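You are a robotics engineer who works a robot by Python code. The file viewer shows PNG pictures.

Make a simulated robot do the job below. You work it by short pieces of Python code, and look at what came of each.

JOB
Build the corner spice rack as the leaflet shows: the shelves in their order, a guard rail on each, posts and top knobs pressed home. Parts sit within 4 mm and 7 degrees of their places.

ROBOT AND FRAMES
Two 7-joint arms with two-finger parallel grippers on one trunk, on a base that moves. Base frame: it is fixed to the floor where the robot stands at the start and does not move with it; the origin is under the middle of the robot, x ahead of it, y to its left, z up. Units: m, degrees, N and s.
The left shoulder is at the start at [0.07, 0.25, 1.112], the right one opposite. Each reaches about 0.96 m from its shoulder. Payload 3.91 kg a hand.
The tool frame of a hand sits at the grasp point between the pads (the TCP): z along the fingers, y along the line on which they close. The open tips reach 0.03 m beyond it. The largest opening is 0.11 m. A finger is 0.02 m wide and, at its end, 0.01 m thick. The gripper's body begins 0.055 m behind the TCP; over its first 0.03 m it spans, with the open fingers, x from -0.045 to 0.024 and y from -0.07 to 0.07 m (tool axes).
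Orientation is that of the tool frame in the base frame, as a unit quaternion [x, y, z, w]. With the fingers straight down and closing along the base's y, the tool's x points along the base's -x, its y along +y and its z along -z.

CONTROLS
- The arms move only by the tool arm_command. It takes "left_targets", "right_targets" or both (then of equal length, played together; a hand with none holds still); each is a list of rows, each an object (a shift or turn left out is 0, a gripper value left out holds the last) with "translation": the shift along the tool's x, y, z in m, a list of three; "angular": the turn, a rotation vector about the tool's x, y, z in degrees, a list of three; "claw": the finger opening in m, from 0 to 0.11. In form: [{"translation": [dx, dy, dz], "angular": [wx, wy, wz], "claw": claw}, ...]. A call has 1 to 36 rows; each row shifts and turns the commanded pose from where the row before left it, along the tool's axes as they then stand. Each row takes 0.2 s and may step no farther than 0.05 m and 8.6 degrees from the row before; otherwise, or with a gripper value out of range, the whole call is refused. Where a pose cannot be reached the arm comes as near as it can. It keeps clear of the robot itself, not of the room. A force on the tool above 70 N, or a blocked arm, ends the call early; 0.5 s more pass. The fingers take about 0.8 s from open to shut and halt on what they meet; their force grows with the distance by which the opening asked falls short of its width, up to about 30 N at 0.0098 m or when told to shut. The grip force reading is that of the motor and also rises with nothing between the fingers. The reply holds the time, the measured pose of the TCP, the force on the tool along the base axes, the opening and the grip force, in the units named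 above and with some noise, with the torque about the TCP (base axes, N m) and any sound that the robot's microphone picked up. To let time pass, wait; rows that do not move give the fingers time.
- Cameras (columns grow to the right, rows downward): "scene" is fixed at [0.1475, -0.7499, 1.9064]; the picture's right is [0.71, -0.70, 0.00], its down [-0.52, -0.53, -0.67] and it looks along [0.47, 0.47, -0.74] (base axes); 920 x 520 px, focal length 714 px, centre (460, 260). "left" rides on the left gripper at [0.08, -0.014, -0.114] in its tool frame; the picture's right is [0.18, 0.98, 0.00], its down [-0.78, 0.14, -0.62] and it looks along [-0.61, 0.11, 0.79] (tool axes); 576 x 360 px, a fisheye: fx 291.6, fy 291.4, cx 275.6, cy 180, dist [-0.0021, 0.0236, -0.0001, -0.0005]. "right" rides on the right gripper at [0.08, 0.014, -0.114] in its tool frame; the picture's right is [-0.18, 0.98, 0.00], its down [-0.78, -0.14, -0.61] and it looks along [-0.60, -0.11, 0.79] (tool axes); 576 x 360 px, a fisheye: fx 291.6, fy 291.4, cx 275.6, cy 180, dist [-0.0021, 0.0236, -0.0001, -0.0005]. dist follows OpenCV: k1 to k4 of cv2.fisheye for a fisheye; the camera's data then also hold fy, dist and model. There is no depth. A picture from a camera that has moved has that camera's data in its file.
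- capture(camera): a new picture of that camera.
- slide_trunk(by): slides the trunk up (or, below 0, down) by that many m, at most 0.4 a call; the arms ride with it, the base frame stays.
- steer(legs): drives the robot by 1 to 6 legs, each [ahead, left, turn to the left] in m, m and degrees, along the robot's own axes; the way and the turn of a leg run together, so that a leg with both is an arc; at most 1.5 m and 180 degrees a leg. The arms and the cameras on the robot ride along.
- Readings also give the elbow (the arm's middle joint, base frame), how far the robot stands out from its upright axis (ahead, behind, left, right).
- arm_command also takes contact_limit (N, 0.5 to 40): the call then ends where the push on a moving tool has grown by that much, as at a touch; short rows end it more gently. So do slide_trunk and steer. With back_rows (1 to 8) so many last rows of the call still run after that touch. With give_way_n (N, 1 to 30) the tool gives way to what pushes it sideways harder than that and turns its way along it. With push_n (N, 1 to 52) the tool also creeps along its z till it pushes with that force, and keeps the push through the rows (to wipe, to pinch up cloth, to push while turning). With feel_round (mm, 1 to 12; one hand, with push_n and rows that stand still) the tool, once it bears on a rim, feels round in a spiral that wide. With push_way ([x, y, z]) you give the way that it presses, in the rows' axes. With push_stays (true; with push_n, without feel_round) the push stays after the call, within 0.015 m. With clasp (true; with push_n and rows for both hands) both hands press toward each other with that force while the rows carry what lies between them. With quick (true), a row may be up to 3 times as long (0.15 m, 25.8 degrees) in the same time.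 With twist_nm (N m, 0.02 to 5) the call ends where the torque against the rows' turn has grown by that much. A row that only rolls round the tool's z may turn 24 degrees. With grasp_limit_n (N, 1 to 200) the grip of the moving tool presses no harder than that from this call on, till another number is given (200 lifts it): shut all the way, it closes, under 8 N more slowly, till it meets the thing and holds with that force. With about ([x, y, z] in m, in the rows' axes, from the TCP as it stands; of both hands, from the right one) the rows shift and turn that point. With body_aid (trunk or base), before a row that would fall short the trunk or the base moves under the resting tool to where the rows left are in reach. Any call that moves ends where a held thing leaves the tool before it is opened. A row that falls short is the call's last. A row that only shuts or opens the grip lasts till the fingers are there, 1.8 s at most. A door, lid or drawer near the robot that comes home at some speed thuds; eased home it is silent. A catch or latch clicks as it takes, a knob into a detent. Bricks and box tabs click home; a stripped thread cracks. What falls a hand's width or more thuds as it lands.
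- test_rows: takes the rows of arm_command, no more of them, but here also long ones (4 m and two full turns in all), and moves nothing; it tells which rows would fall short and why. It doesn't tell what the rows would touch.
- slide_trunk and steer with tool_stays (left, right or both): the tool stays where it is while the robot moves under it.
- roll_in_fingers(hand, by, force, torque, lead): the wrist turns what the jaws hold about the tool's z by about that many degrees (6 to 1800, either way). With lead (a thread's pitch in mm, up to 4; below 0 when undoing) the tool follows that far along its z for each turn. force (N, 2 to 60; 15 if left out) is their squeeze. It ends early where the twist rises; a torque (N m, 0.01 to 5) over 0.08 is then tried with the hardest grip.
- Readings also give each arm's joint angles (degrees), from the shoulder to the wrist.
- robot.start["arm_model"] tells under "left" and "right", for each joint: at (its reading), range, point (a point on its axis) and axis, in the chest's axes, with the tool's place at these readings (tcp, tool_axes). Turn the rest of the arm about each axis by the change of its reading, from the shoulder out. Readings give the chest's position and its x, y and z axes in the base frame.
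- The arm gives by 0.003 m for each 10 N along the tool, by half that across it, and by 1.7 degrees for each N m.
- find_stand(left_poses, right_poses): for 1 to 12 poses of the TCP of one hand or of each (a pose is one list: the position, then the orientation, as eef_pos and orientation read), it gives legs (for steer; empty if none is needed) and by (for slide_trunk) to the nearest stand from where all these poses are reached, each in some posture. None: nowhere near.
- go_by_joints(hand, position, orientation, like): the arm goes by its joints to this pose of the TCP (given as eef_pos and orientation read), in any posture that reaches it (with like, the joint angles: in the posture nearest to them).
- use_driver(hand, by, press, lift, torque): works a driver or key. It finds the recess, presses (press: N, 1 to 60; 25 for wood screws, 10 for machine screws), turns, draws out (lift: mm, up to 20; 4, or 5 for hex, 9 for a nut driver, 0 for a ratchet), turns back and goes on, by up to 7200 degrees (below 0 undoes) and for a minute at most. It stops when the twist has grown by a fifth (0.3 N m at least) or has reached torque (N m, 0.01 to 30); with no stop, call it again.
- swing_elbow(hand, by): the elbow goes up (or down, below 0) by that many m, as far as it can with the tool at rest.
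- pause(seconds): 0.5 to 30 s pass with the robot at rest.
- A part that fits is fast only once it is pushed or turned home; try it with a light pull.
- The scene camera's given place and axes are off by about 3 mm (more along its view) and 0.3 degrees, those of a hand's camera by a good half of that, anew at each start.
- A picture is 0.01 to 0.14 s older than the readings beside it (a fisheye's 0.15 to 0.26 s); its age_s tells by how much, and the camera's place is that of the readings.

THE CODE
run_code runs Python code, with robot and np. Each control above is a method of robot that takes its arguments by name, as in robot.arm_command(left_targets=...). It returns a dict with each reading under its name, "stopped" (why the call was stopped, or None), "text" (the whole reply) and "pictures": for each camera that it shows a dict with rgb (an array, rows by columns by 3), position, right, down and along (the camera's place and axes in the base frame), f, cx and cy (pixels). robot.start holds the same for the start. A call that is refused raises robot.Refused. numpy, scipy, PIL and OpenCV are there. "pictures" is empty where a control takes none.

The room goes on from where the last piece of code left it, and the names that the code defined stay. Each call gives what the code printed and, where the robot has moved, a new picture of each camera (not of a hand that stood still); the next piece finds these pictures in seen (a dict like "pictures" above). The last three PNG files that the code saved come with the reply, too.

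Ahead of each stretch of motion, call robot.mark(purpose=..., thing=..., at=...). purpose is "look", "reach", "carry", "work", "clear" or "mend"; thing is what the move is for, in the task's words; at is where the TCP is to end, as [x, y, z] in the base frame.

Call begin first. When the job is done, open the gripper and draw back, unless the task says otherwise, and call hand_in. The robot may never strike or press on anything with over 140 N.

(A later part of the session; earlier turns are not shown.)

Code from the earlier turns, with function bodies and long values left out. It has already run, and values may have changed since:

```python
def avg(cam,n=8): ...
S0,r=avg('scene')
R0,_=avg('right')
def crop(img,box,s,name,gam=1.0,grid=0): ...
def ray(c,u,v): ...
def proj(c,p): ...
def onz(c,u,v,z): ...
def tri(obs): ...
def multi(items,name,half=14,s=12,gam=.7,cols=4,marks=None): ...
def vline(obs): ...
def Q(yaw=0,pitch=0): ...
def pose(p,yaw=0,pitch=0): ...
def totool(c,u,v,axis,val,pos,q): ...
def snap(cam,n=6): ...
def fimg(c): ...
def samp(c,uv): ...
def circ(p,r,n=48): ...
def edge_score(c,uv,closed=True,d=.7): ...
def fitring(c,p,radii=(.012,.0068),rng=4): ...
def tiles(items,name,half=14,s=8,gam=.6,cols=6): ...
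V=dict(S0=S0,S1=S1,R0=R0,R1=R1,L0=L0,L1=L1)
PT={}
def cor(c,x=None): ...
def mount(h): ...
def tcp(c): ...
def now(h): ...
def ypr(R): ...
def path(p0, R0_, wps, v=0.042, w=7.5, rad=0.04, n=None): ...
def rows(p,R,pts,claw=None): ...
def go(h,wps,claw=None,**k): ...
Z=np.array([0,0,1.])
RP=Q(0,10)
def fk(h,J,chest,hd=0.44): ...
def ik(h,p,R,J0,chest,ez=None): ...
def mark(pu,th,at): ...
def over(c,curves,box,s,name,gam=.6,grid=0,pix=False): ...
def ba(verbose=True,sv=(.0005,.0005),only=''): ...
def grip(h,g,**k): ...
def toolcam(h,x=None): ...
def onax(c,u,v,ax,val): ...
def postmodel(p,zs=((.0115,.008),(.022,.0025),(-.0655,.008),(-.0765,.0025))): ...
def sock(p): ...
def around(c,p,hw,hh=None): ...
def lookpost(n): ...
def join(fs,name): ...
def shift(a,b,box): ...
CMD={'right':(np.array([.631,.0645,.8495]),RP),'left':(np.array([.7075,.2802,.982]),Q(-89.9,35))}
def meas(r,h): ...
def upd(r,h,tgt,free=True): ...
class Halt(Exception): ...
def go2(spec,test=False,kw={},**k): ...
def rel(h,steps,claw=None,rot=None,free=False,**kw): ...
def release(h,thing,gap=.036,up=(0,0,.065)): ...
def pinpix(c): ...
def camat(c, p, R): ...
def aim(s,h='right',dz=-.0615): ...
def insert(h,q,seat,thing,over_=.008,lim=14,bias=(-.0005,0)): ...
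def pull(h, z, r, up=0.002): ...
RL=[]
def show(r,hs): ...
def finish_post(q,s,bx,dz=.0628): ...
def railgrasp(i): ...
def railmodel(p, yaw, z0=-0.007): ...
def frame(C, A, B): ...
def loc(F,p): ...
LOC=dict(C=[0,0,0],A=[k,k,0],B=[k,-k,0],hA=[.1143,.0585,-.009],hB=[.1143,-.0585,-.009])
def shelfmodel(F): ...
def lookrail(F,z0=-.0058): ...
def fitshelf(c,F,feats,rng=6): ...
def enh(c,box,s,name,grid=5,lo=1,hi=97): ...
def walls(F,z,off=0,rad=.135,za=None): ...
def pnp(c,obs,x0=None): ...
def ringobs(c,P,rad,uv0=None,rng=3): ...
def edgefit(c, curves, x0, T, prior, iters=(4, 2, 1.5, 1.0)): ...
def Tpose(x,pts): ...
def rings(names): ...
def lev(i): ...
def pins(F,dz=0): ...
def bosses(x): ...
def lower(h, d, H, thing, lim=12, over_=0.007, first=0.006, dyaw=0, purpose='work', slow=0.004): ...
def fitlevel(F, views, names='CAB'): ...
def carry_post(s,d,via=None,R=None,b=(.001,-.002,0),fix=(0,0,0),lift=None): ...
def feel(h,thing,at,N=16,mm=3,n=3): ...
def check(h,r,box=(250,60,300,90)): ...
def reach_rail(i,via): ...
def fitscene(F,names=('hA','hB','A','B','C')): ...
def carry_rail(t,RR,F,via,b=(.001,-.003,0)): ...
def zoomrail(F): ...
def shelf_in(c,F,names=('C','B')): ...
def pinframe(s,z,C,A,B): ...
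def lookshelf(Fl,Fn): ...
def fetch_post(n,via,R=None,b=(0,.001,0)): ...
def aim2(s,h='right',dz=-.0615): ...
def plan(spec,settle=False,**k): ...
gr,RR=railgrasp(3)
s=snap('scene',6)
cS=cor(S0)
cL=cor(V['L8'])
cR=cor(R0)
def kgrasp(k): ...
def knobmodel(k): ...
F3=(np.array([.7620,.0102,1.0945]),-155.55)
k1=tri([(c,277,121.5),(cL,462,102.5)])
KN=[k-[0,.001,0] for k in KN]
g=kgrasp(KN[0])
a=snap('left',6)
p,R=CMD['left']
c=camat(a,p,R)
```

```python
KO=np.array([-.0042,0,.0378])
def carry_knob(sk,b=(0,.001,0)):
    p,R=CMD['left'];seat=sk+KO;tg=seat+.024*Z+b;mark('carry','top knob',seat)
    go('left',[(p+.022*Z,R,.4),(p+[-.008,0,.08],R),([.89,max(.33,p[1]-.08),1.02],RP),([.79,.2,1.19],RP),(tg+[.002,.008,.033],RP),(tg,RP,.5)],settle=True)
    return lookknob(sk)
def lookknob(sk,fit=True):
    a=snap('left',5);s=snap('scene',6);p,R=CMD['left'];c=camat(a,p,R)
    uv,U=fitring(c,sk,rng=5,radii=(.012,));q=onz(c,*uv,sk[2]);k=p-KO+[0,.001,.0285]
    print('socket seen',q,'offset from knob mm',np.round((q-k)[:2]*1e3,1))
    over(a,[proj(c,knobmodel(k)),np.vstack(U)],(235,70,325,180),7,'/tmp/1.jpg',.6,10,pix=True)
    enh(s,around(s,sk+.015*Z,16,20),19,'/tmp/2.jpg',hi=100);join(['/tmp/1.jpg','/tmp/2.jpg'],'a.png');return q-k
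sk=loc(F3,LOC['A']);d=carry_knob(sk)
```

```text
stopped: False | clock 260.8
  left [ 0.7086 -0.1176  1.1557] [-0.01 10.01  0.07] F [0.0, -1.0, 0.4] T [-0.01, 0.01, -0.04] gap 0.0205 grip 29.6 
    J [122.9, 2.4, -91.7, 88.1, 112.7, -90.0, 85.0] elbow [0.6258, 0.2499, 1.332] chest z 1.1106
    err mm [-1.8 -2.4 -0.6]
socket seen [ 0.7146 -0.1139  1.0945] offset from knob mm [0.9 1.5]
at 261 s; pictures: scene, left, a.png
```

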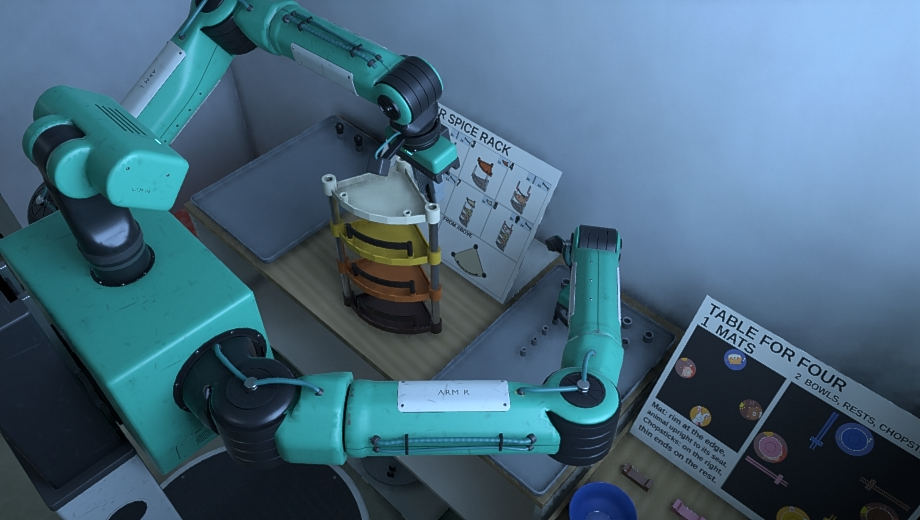

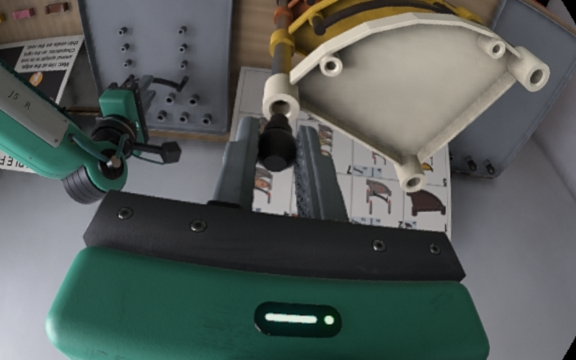

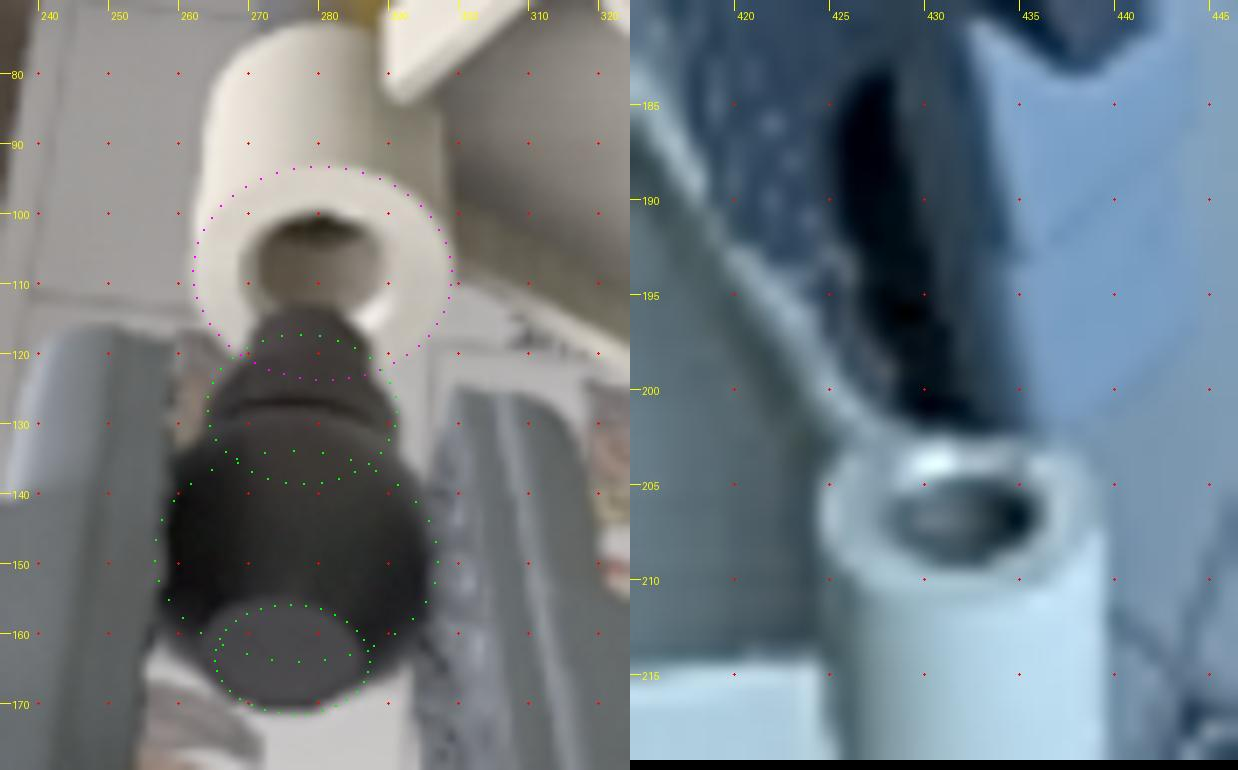

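```python
def press_knob(d,sk):
    H=CMD['left'][0][2]-(sk+KO)[2]
    r,z=lower('left',d,H,'top knob',lim=14,over_=.009)
    a=snap('left',3);s=snap('scene',4);crop(a['rgb'],(235,70,325,180),7,'/tmp/1.jpg',.6,10)
    enh(s,around(s,sk+.015*Z,16,20),19,'/tmp/2.jpg',hi=100);join(['/tmp/1.jpg','/tmp/2.jpg'],'b.png')
    if 'snap' not in r['text']: raise Halt('no snap')
    check('left',r,(258,85,304,112));return r
r=press_knob((.0008,.0007),sk)
```

```text
stopped: True | clock 264.2
  > heard: snap
  > stopped in row 13 (left hand): the force on the tool changed by as much as was asked; the commanded pose now lies on the row's line, as far along as the tool got
  left [ 0.7114 -0.1163  1.131 ] [ 0.14 10.12 -0.35] F [0.4, 0.8, 0.1] T [-0.12, -0.05, 0.0] gap 0.0203 grip 29.6 
    J [120.9, 2.9, -92.7, 90.4, 110.6, -87.9, 86.4] elbow [0.6314, 0.2522, 1.3134] chest z 1.1104
   above seat mm -1.3
stopped: False | clock 265.0
  left [ 0.7106 -0.1157  1.1312] [-0.02 10.07  0.29] F [0.9, -0.2, -0.7] T [-0.11, 0.0, -0.03] gap 0.0203 grip 29.9 
    J [121.0, 2.7, -92.7, 90.1, 110.7, -88.5, 86.2] elbow [0.6281, 0.2526, 1.3145] chest z 1.1105
socket moved in hand picture (array([-0.04,  0.08]), 0.999)
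at 265 s; pictures: scene, left, b.png
```

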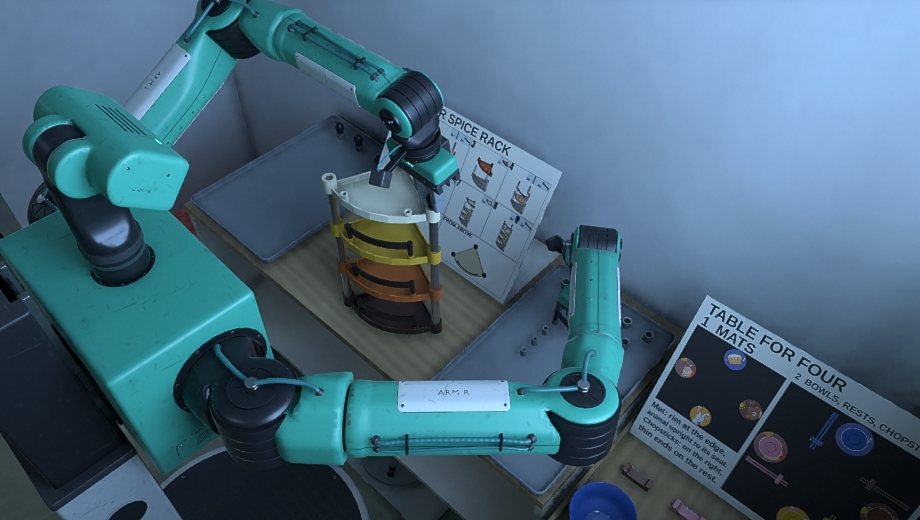

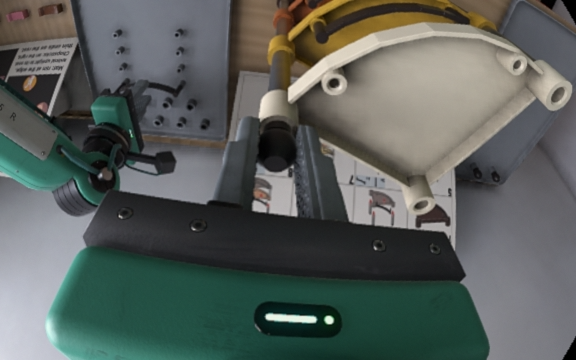

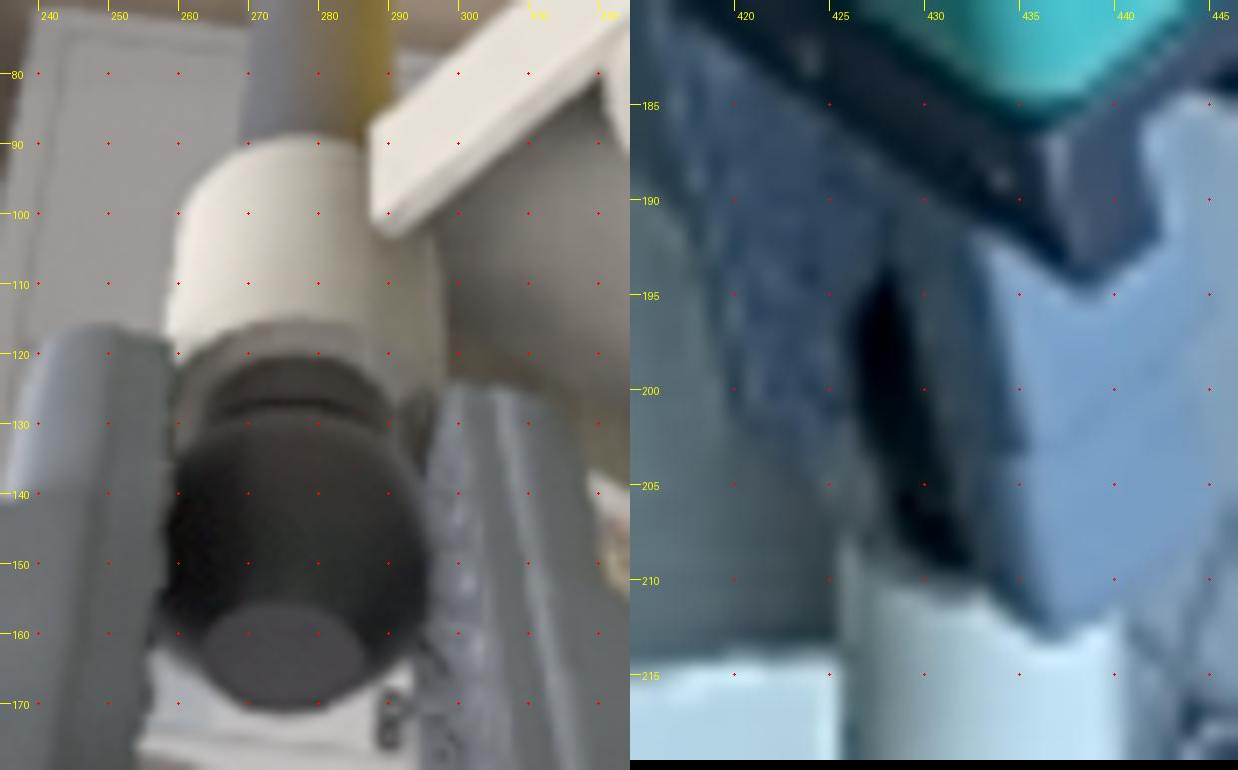

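```python
def fetch_knob(i):
    g=kgrasp(KN[i])+[.0005,0,0];mark('reach','top knob',g)
    r=go('left',[([.79,.2,1.18],RP),([.90,g[1]-.04,1.0],RP),(g+[-.005,0,.07],RP),(g,RP,.6)],.042,settle=True)
    a=snap('left',5);p,R=meas(r,'left');c=camat(a,p,R);k=p-KO+[0,.001,.0285]
    uv,U=fitring(c,k,radii=(.0057,),rng=7);d=onz(c,*uv,.8055)-k;print('knob offset mm',np.round(d*1e3,1))
    over(a,[proj(c,knobmodel(k)),np.vstack(U)],(220,70,340,200),6,'a.png',.45,10,pix=True);return d
release('left','top knob',gap=.042,up=(0,0,.045))
d=fetch_knob(1)
```

```text
stopped: False | clock 266.4
  left [ 0.7127 -0.1172  1.1784] [-0.07 10.1   0.33] F [-0.1, -0.5, -0.4] T [0.01, -0.01, -0.01] gap 0.0415 grip 0.0 
    J [123.4, 2.1, -89.8, 85.4, 113.0, -92.9, 83.6] elbow [0.6185, 0.2491, 1.3322] chest z 1.1106
stopped: False | clock 271.9
  left [0.9524 0.4227 0.8151] [-0.04 10.04  0.11] F [0.1, -1.0, 0.4] T [0.03, -0.02, -0.05] gap 0.0415 grip 0.1 
    J [87.9, 46.5, -103.5, 68.0, 90.3, -66.0, 22.1] elbow [0.5754, 0.5284, 1.0975] chest z 1.1116
    err mm [-2.9  0.7 -0.4]
knob offset mm [ 2.  -3.1 -0.3]
at 272 s; pictures: scene, left, a.png
```

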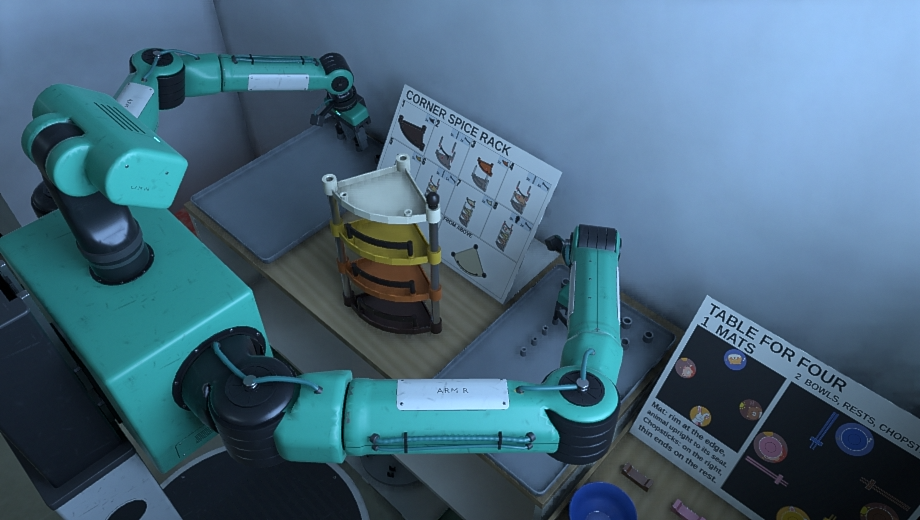

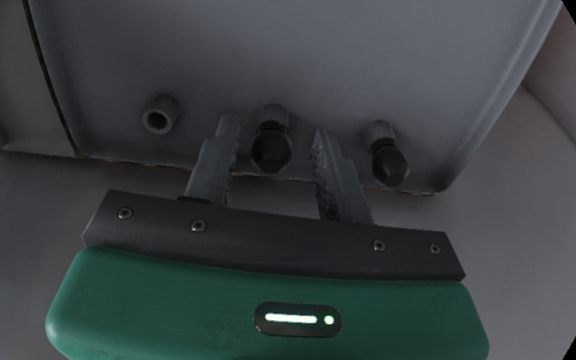

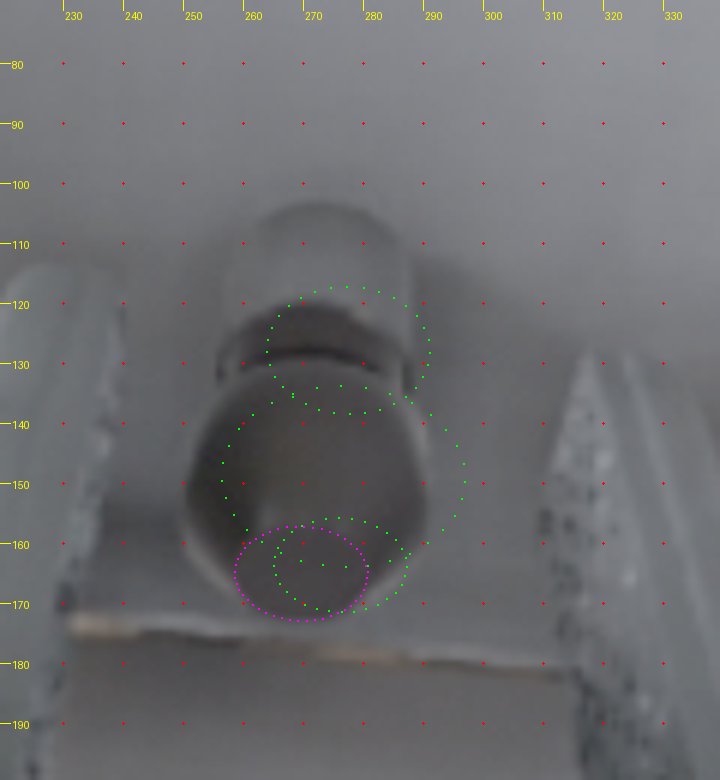

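```python
F3=fitscene(F3,('B','C','hA','hB'))[0]
def grab_knob(d):
    dd=np.array([d[0],d[1],0])*.75
    r=rel('left',[dd,0*Z],{0:.036,1:0.0}) if np.linalg.norm(dd)>.001 else rel('left',[0*Z],0.0)
    if not .019<r['left_finger_gap']<.022: raise Halt('gap')
grab_knob(d)
sk=loc(F3,LOC['C']);d=carry_knob(sk,b=(.001,.001,0))
```

```text
edge rms px 0.11
scene fit [   0.7626    0.0104    1.0945 -155.5862] was (array([0.762 , 0.0102, 1.0945]), -155.55)
stopped: False | clock 272.6
  left [0.9543 0.422  0.8148] [0.13 9.99 0.18] F [-1.2, 0.6, 0.1] T [0.0, 0.03, 0.03] gap 0.0203 grip 30.0 
    J [87.7, 46.0, -103.4, 67.4, 90.4, -66.1, 22.0] elbow [0.5753, 0.5287, 1.0938] chest z 1.1116
stopped: False | clock 277.7
  left [0.7582 0.0122 1.1538] [-0.02 10.04  0.23] F [0.1, 0.8, -0.3] T [0.01, -0.01, -0.02] gap 0.0203 grip 30.2 
    J [120.3, 19.2, -92.7, 95.6, 109.3, -92.1, 75.9] elbow [0.6136, 0.3697, 1.3052] chest z 1.1103
    err mm [-1.2  0.8 -2.5]
socket seen [0.7672 0.0092 1.0945] offset from knob mm [ 4.1 -3.6]
at 278 s; pictures: scene, left, c.png, a.png
```

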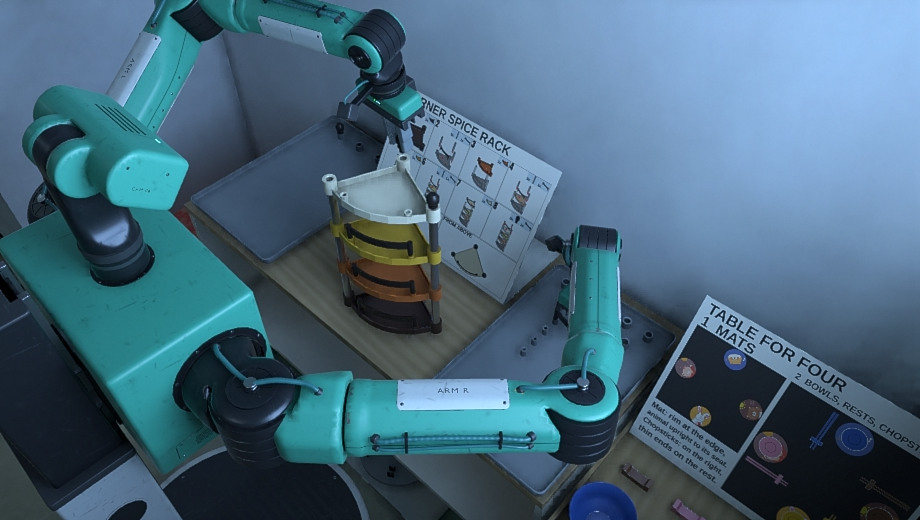

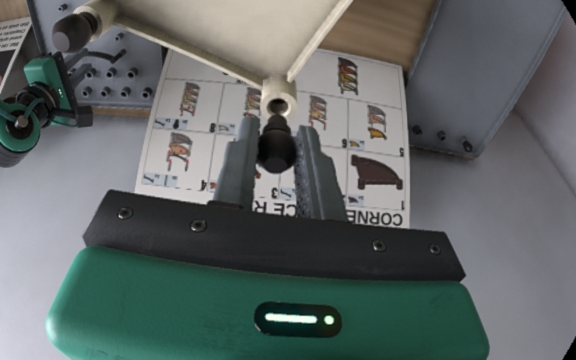

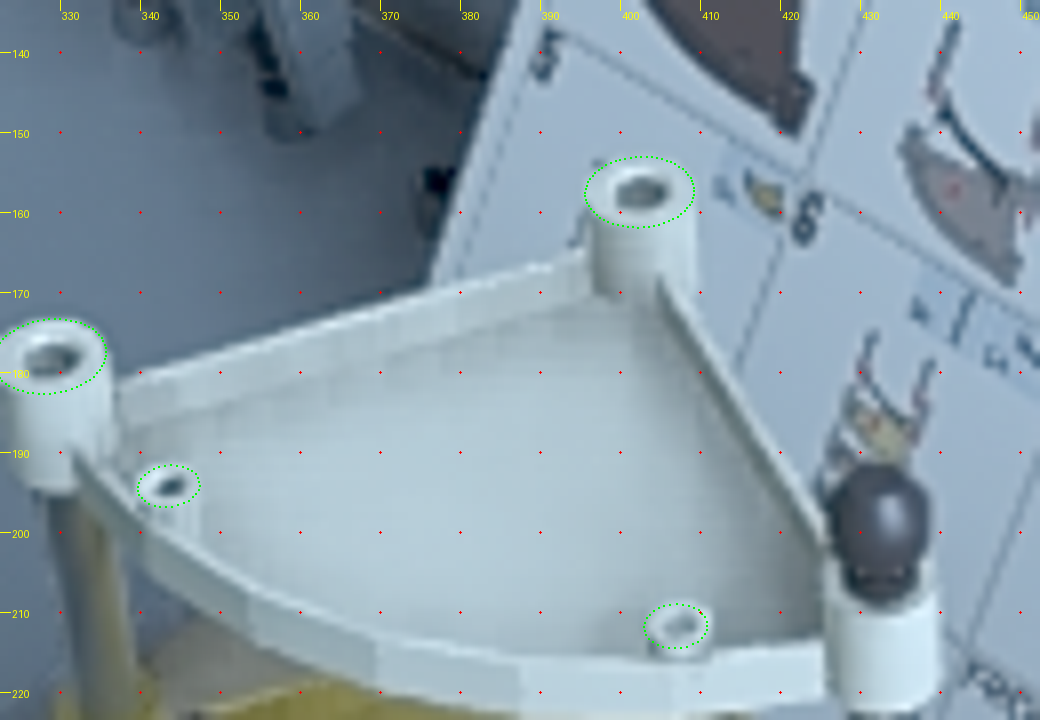

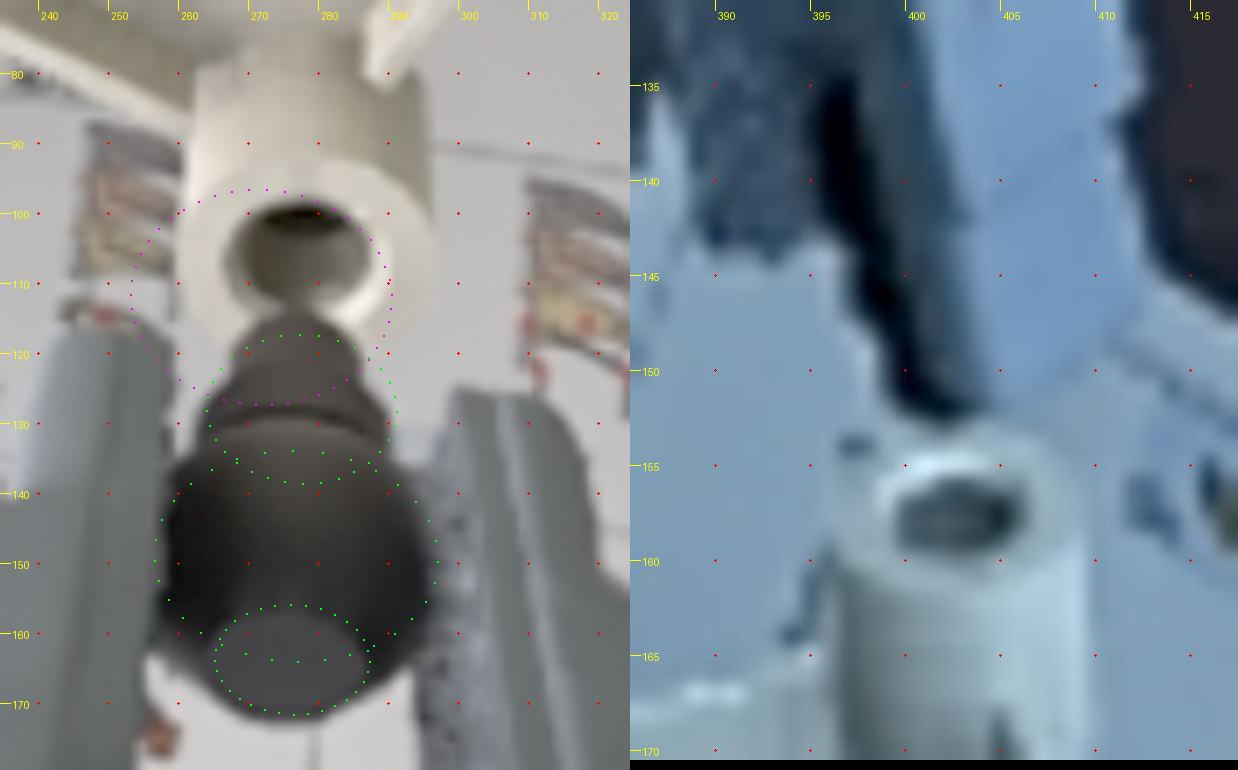

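```python
r=press_knob((-.0004,.0002),sk)
release('left','top knob',gap=.042,up=(0,0,.045))
KN[2]=KN[2]+[.001,-.002,0]
d=fetch_knob(2)
```

```text
stopped: False | clock 280.7
  > heard: snap
  left [0.7581 0.0119 1.13  ] [-0.01 10.11  0.09] F [-1.6, 0.1, 13.0] T [0.0, 0.08, -0.03] gap 0.0203 grip 29.9 
    J [118.4, 19.5, -93.4, 97.5, 107.3, -90.4, 77.2] elbow [0.6224, 0.3685, 1.2911] chest z 1.1132
   above seat mm -2.3
stopped: False | clock 281.6
  left [0.7585 0.0112 1.1315] [-0.01 10.13  0.21] F [-1.8, -1.3, -2.0] T [-0.03, -0.02, -0.01] gap 0.0203 grip 30.3 
    J [119.0, 19.5, -94.0, 97.6, 107.8, -90.0, 77.1] elbow [0.6203, 0.3688, 1.2946] chest z 1.1124
socket moved in hand picture (array([-0.34, -0.24]), 0.98)
stopped: False | clock 283.1
  left [0.7584 0.0127 1.1769] [-0.05 10.03  0.2 ] F [0.0, 0.0, -0.1] T [0.0, 0.0, 0.0] gap 0.0418 grip 0.0 
    J [121.5, 18.8, -91.4, 93.6, 110.5, -94.2, 74.9] elbow [0.613, 0.3625, 1.314] chest z 1.1125
stopped: False | clock 288.2
  left [0.9505 0.4905 0.8161] [-0.01 10.07  0.18] F [-0.2, -0.4, 0.4] T [-0.01, 0.0, 0.03] gap 0.0418 grip 0.1 
    J [87.8, 49.5, -103.6, 62.4, 93.4, -65.9, 12.8] elbow [0.5572, 0.5456, 1.0967] chest z 1.1093
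    err mm [-2.3  0.3  0.6]
knob offset mm [ 2.  -2.  -1.3]
at 288 s; pictures: scene, left, b.png, a.png
```

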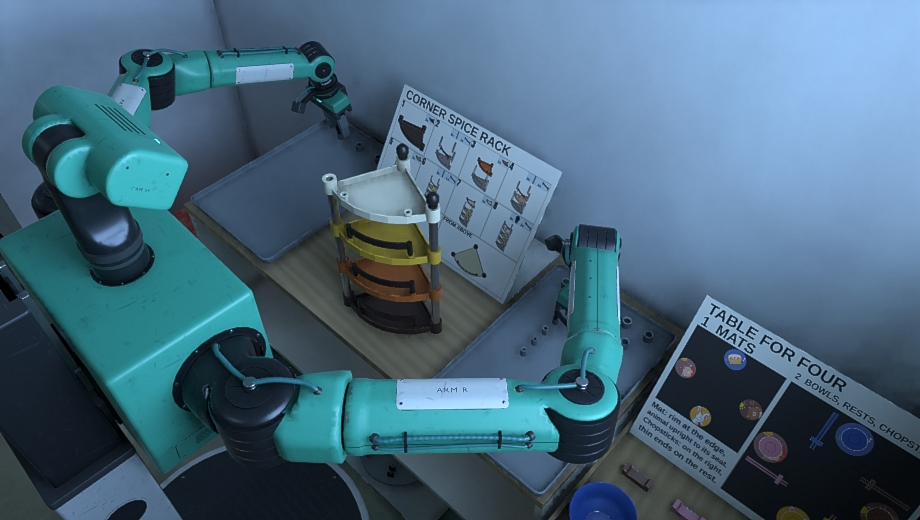

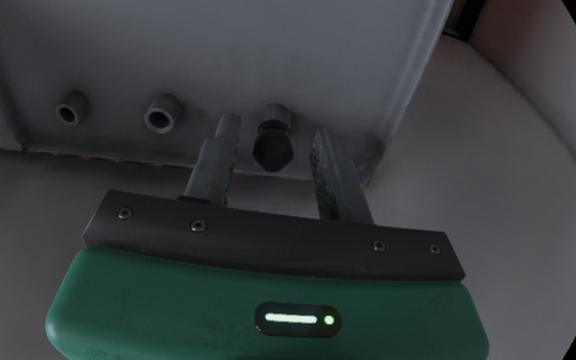

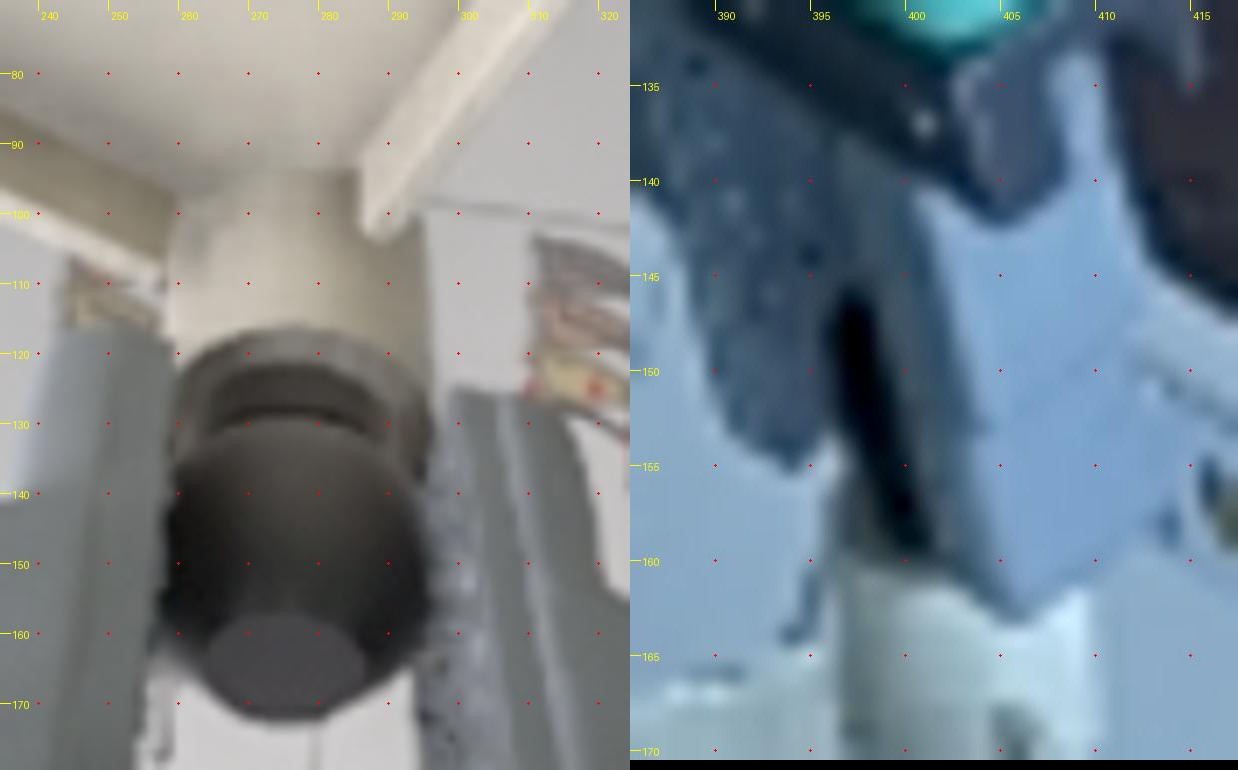

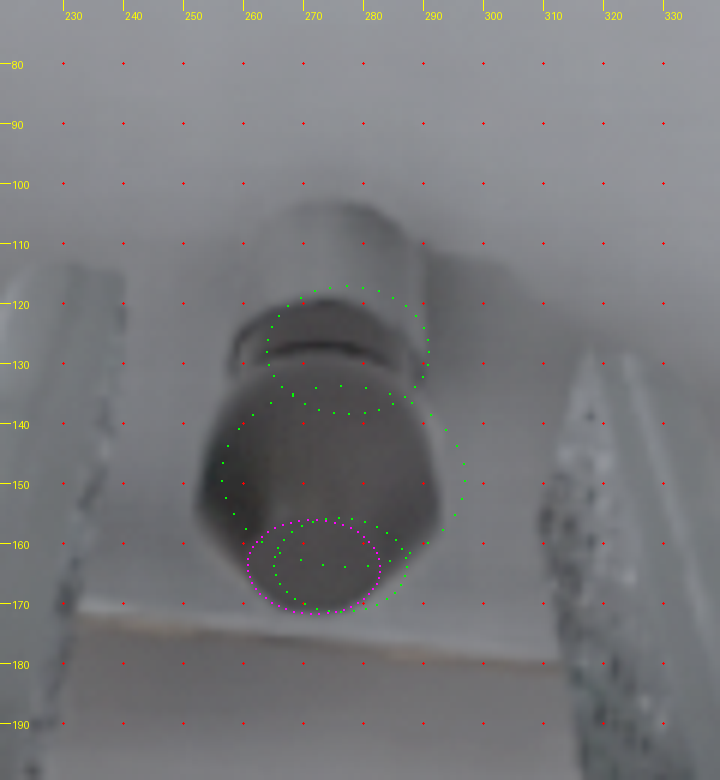

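```python
F3=fitscene(F3,('B','hA','hB'))[0]
grab_knob(d*[.6,1,0])
def lookknob(sk):
    a=snap('left',5);s=snap('scene',6);p,R=meas(RL[-1],'left');c=camat(a,p,R)
    uv,U=fitring(c,sk,rng=4,radii=(.012,.0068));q=onz(c,*uv,sk[2]);k=p-KO+[0,.001,.0285]
    print('socket seen',q,'offset from knob mm',np.round((q-k)[:2]*1e3,1))
    over(a,[proj(c,knobmodel(k)),np.vstack(U)],(235,70,325,180),7,'/tmp/1.jpg',.6,10,pix=True)
    enh(s,around(s,sk+.015*Z,16,20),19,'/tmp/2.jpg',hi=100);join(['/tmp/1.jpg','/tmp/2.jpg'],'a.png');return q-k
sk=loc(F3,LOC['B']);d=carry_knob(sk,b=(.001,.0,0))
```

```text
edge rms px 0.12
scene fit [   0.7634    0.012     1.0945 -155.1762] was (array([0.7626, 0.0104, 1.0945]), np.float64(-155.58615241134524))
stopped: False | clock 288.8
  left [0.9507 0.4897 0.8162] [0.06 9.94 0.25] F [-1.2, 2.2, 0.3] T [0.03, 0.0, 0.04] gap 0.0206 grip 30.3 
    J [87.9, 49.3, -103.6, 62.4, 93.3, -66.1, 13.0] elbow [0.5569, 0.5436, 1.0972] chest z 1.1093
stopped: False | clock 294.3
  left [0.6358 0.0566 1.1565] [ 0.04 10.04 -0.12] F [-0.3, 0.6, -0.2] T [0.03, 0.02, 0.03] gap 0.0206 grip 29.8 
    J [126.3, 28.6, -89.3, 117.3, 116.3, -90.9, 88.8] elbow [0.5752, 0.425, 1.3279] chest z 1.1114
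    err mm [ 2.3 -1.9  0.2]
socket seen [0.6347 0.0586 1.0945] offset from knob mm [-5.3  0.9]
at 294 s; pictures: scene, left, c.png, a.png
```

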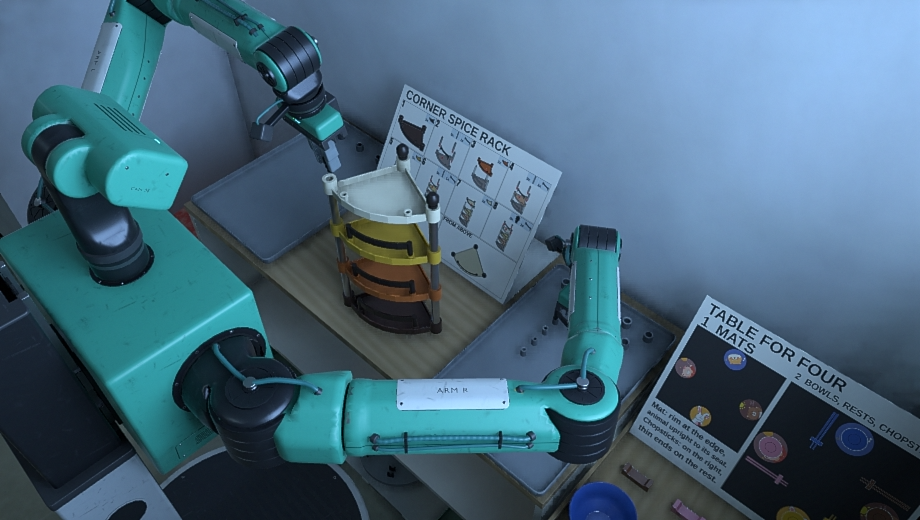

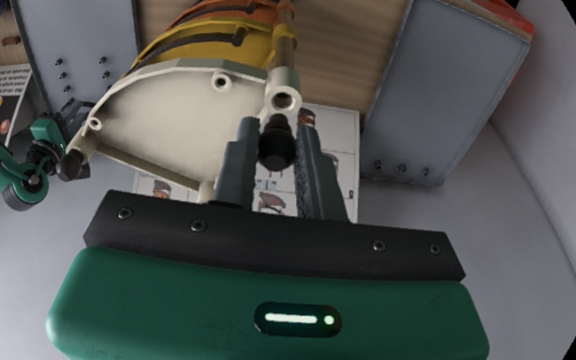

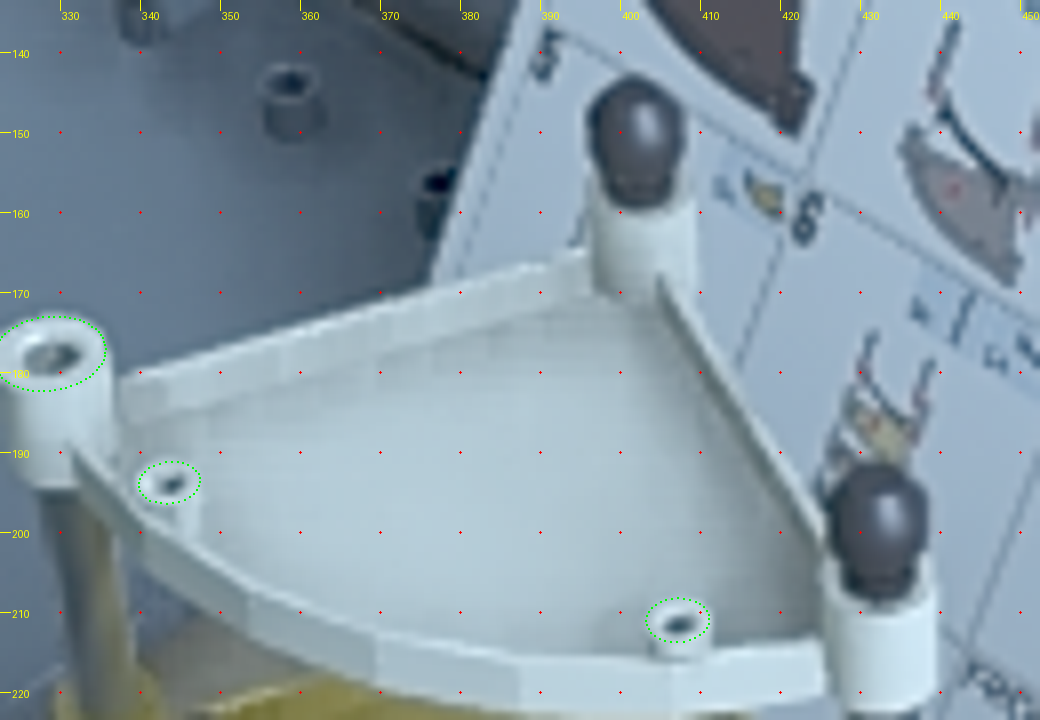

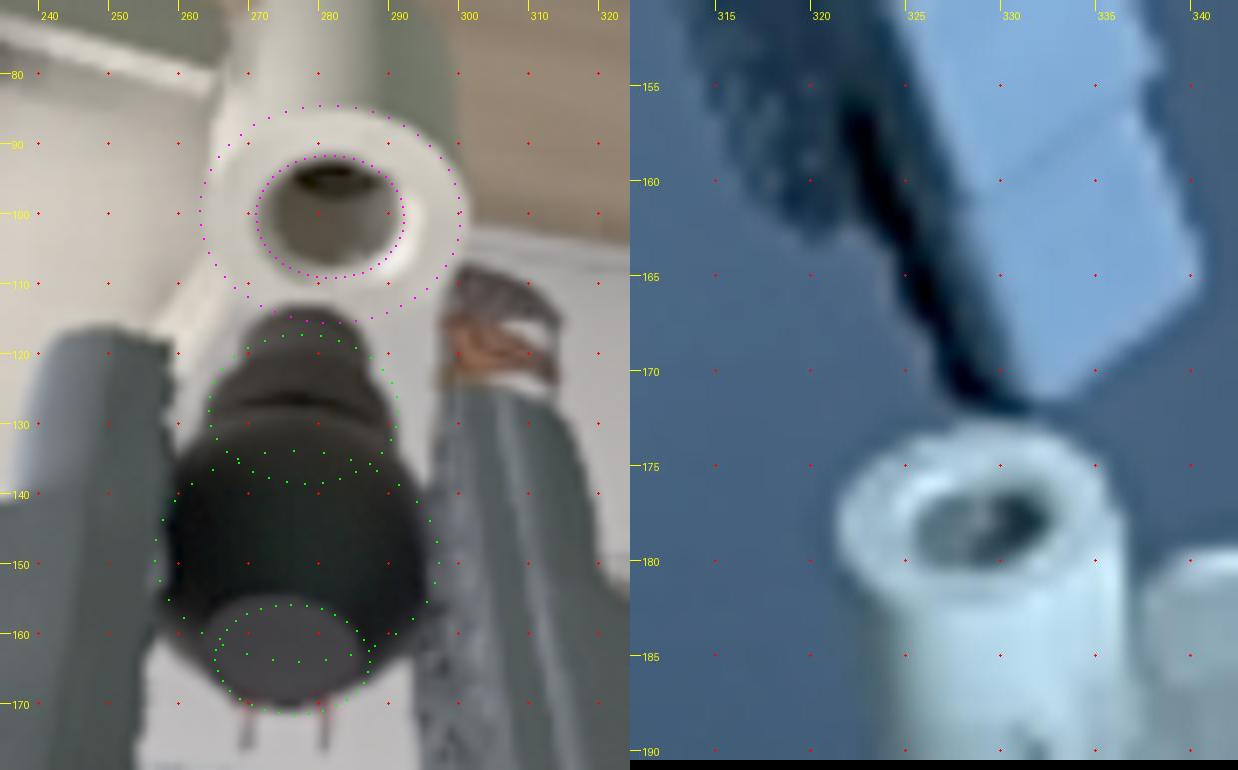

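```python
r=rel('left',[[-.0026,.0005,-.003],[-.0016,.0003,-.004],0*Z])
d=lookknob(sk)
```

```text
stopped: False | clock 294.9
  left [0.6323 0.0583 1.1511] [-0.   10.14 -0.07] F [0.4, -0.2, 0.2] T [0.03, -0.01, 0.03] gap 0.0206 grip 29.9 
    J [126.0, 28.8, -89.4, 118.5, 116.0, -90.4, 89.6] elbow [0.5752, 0.4324, 1.3269] chest z 1.1114
socket seen [0.634  0.0584 1.0945] offset from knob mm [-2.5 -0.9]
at 295 s; pictures: scene, left, a.png
```

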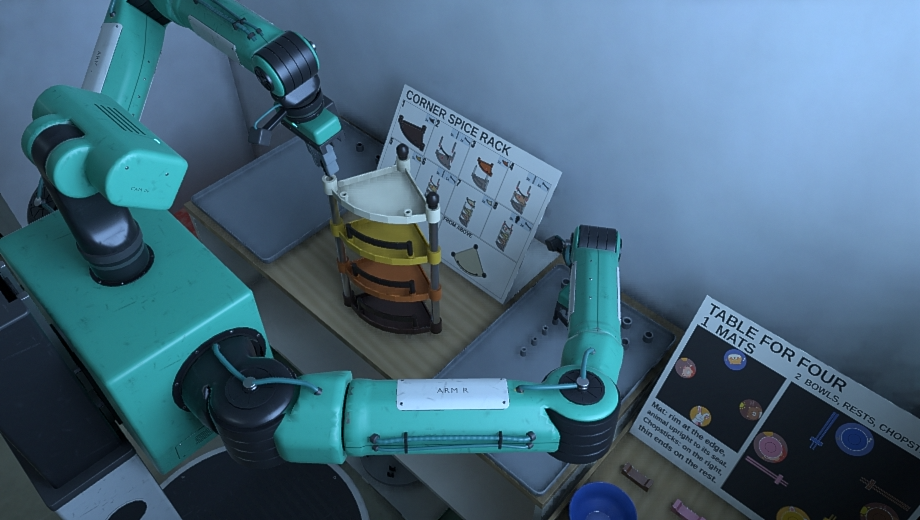

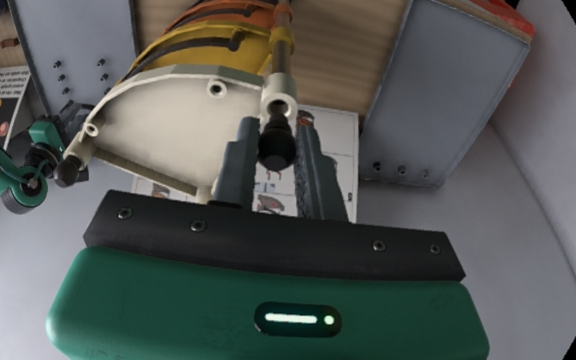

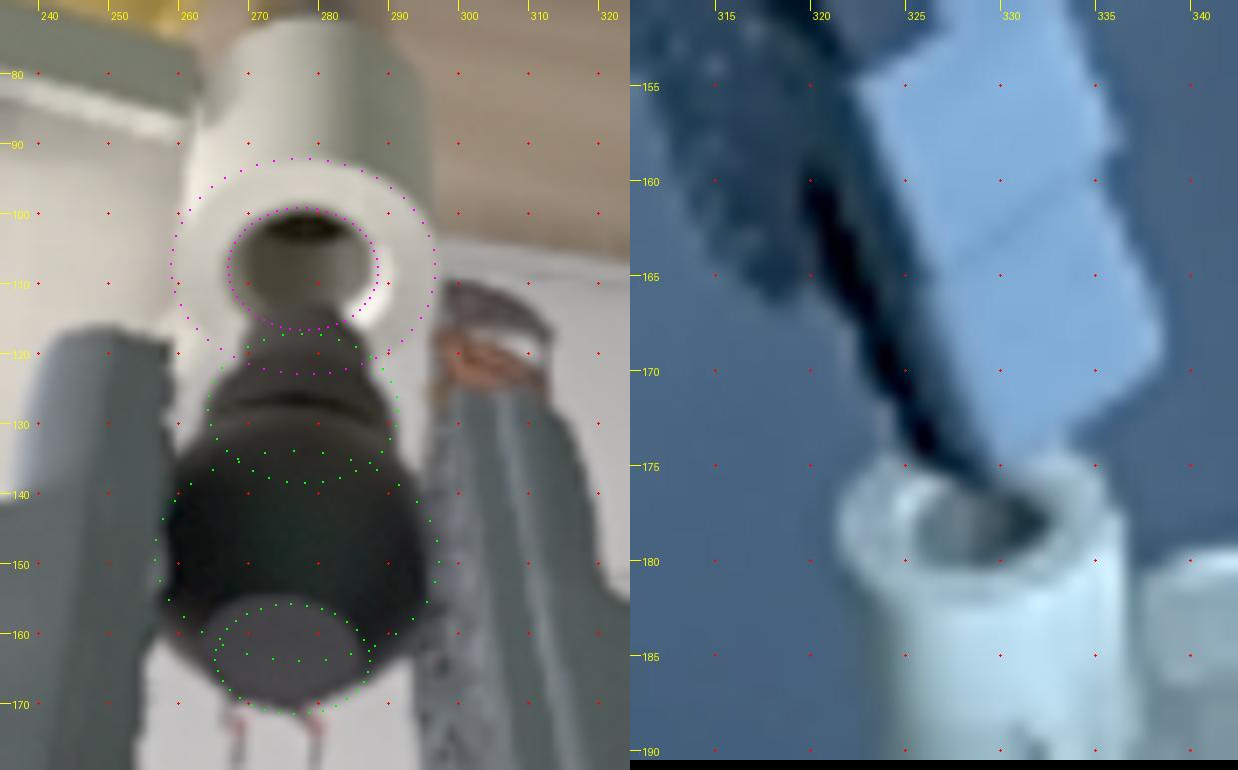

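```python
r=press_knob((-.0007,-.0006),sk)
r=release('left','top knob',gap=.042,up=(0,0,.045))
CMD['right']=meas(r,'right')
a=snap('right',3);p,R=CMD['right'];c=camat(a,p,R)
uv,U=fitring(c,PT['r3'],radii=(.005,),rng=9);leg=onz(c,*uv,.8085)
t=leg-RR.apply([.0587,.0132,0]);t[2]=.8143;print('grasp',t,'vs',railgrasp(3)[0],'from',p)
over(a,[np.vstack(U),proj(c,railmodel(t,-86.6,-.0058))],(220,0,400,230),4,'a.png',.6,10,pix=True)
```

```text
stopped: True | clock 297.7
  > heard: snap
  > stopped in row 11 (left hand): the force on the tool changed by as much as was asked; the commanded pose now lies on the row's line, as far along as the tool got
  left [0.6307 0.0578 1.1319] [ 0.09 10.36 -0.59] F [0.2, 0.0, 1.7] T [-0.14, -0.03, -0.01] gap 0.0204 grip 29.8 
    J [124.4, 29.2, -90.0, 120.6, 113.9, -88.6, 91.0] elbow [0.5796, 0.4325, 1.3162] chest z 1.1113
   above seat mm -0.4
stopped: False | clock 298.5
  left [0.6309 0.059  1.1348] [-0.04  9.74 -0.01] F [0.0, -0.2, -2.1] T [0.06, 0.07, -0.03] gap 0.0204 grip 29.6 
    J [124.6, 29.0, -89.9, 120.0, 114.8, -89.5, 90.5] elbow [0.5806, 0.4292, 1.3156] chest z 1.1113
socket moved in hand picture (array([0.16, 0.04]), 0.989)
stopped: False | clock 300.1
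  left [0.6295 0.0575 1.1787] [-0.02 10.01 -0.31] F [0.0, 0.4, 0.4] T [0.0, 0.01, 0.01] gap 0.0414 grip 0.0 
    J [127.2, 28.6, -86.9, 116.0, 118.4, -93.2, 88.6] elbow [0.5708, 0.4281, 1.3314] chest z 1.1114
grasp [ 0.8825 -0.3328  0.8143] vs [ 0.8851 -0.3333  0.8151] from [ 0.8858 -0.3289  0.844 ]
at 300 s; pictures: scene, left, b.png, a.png
```

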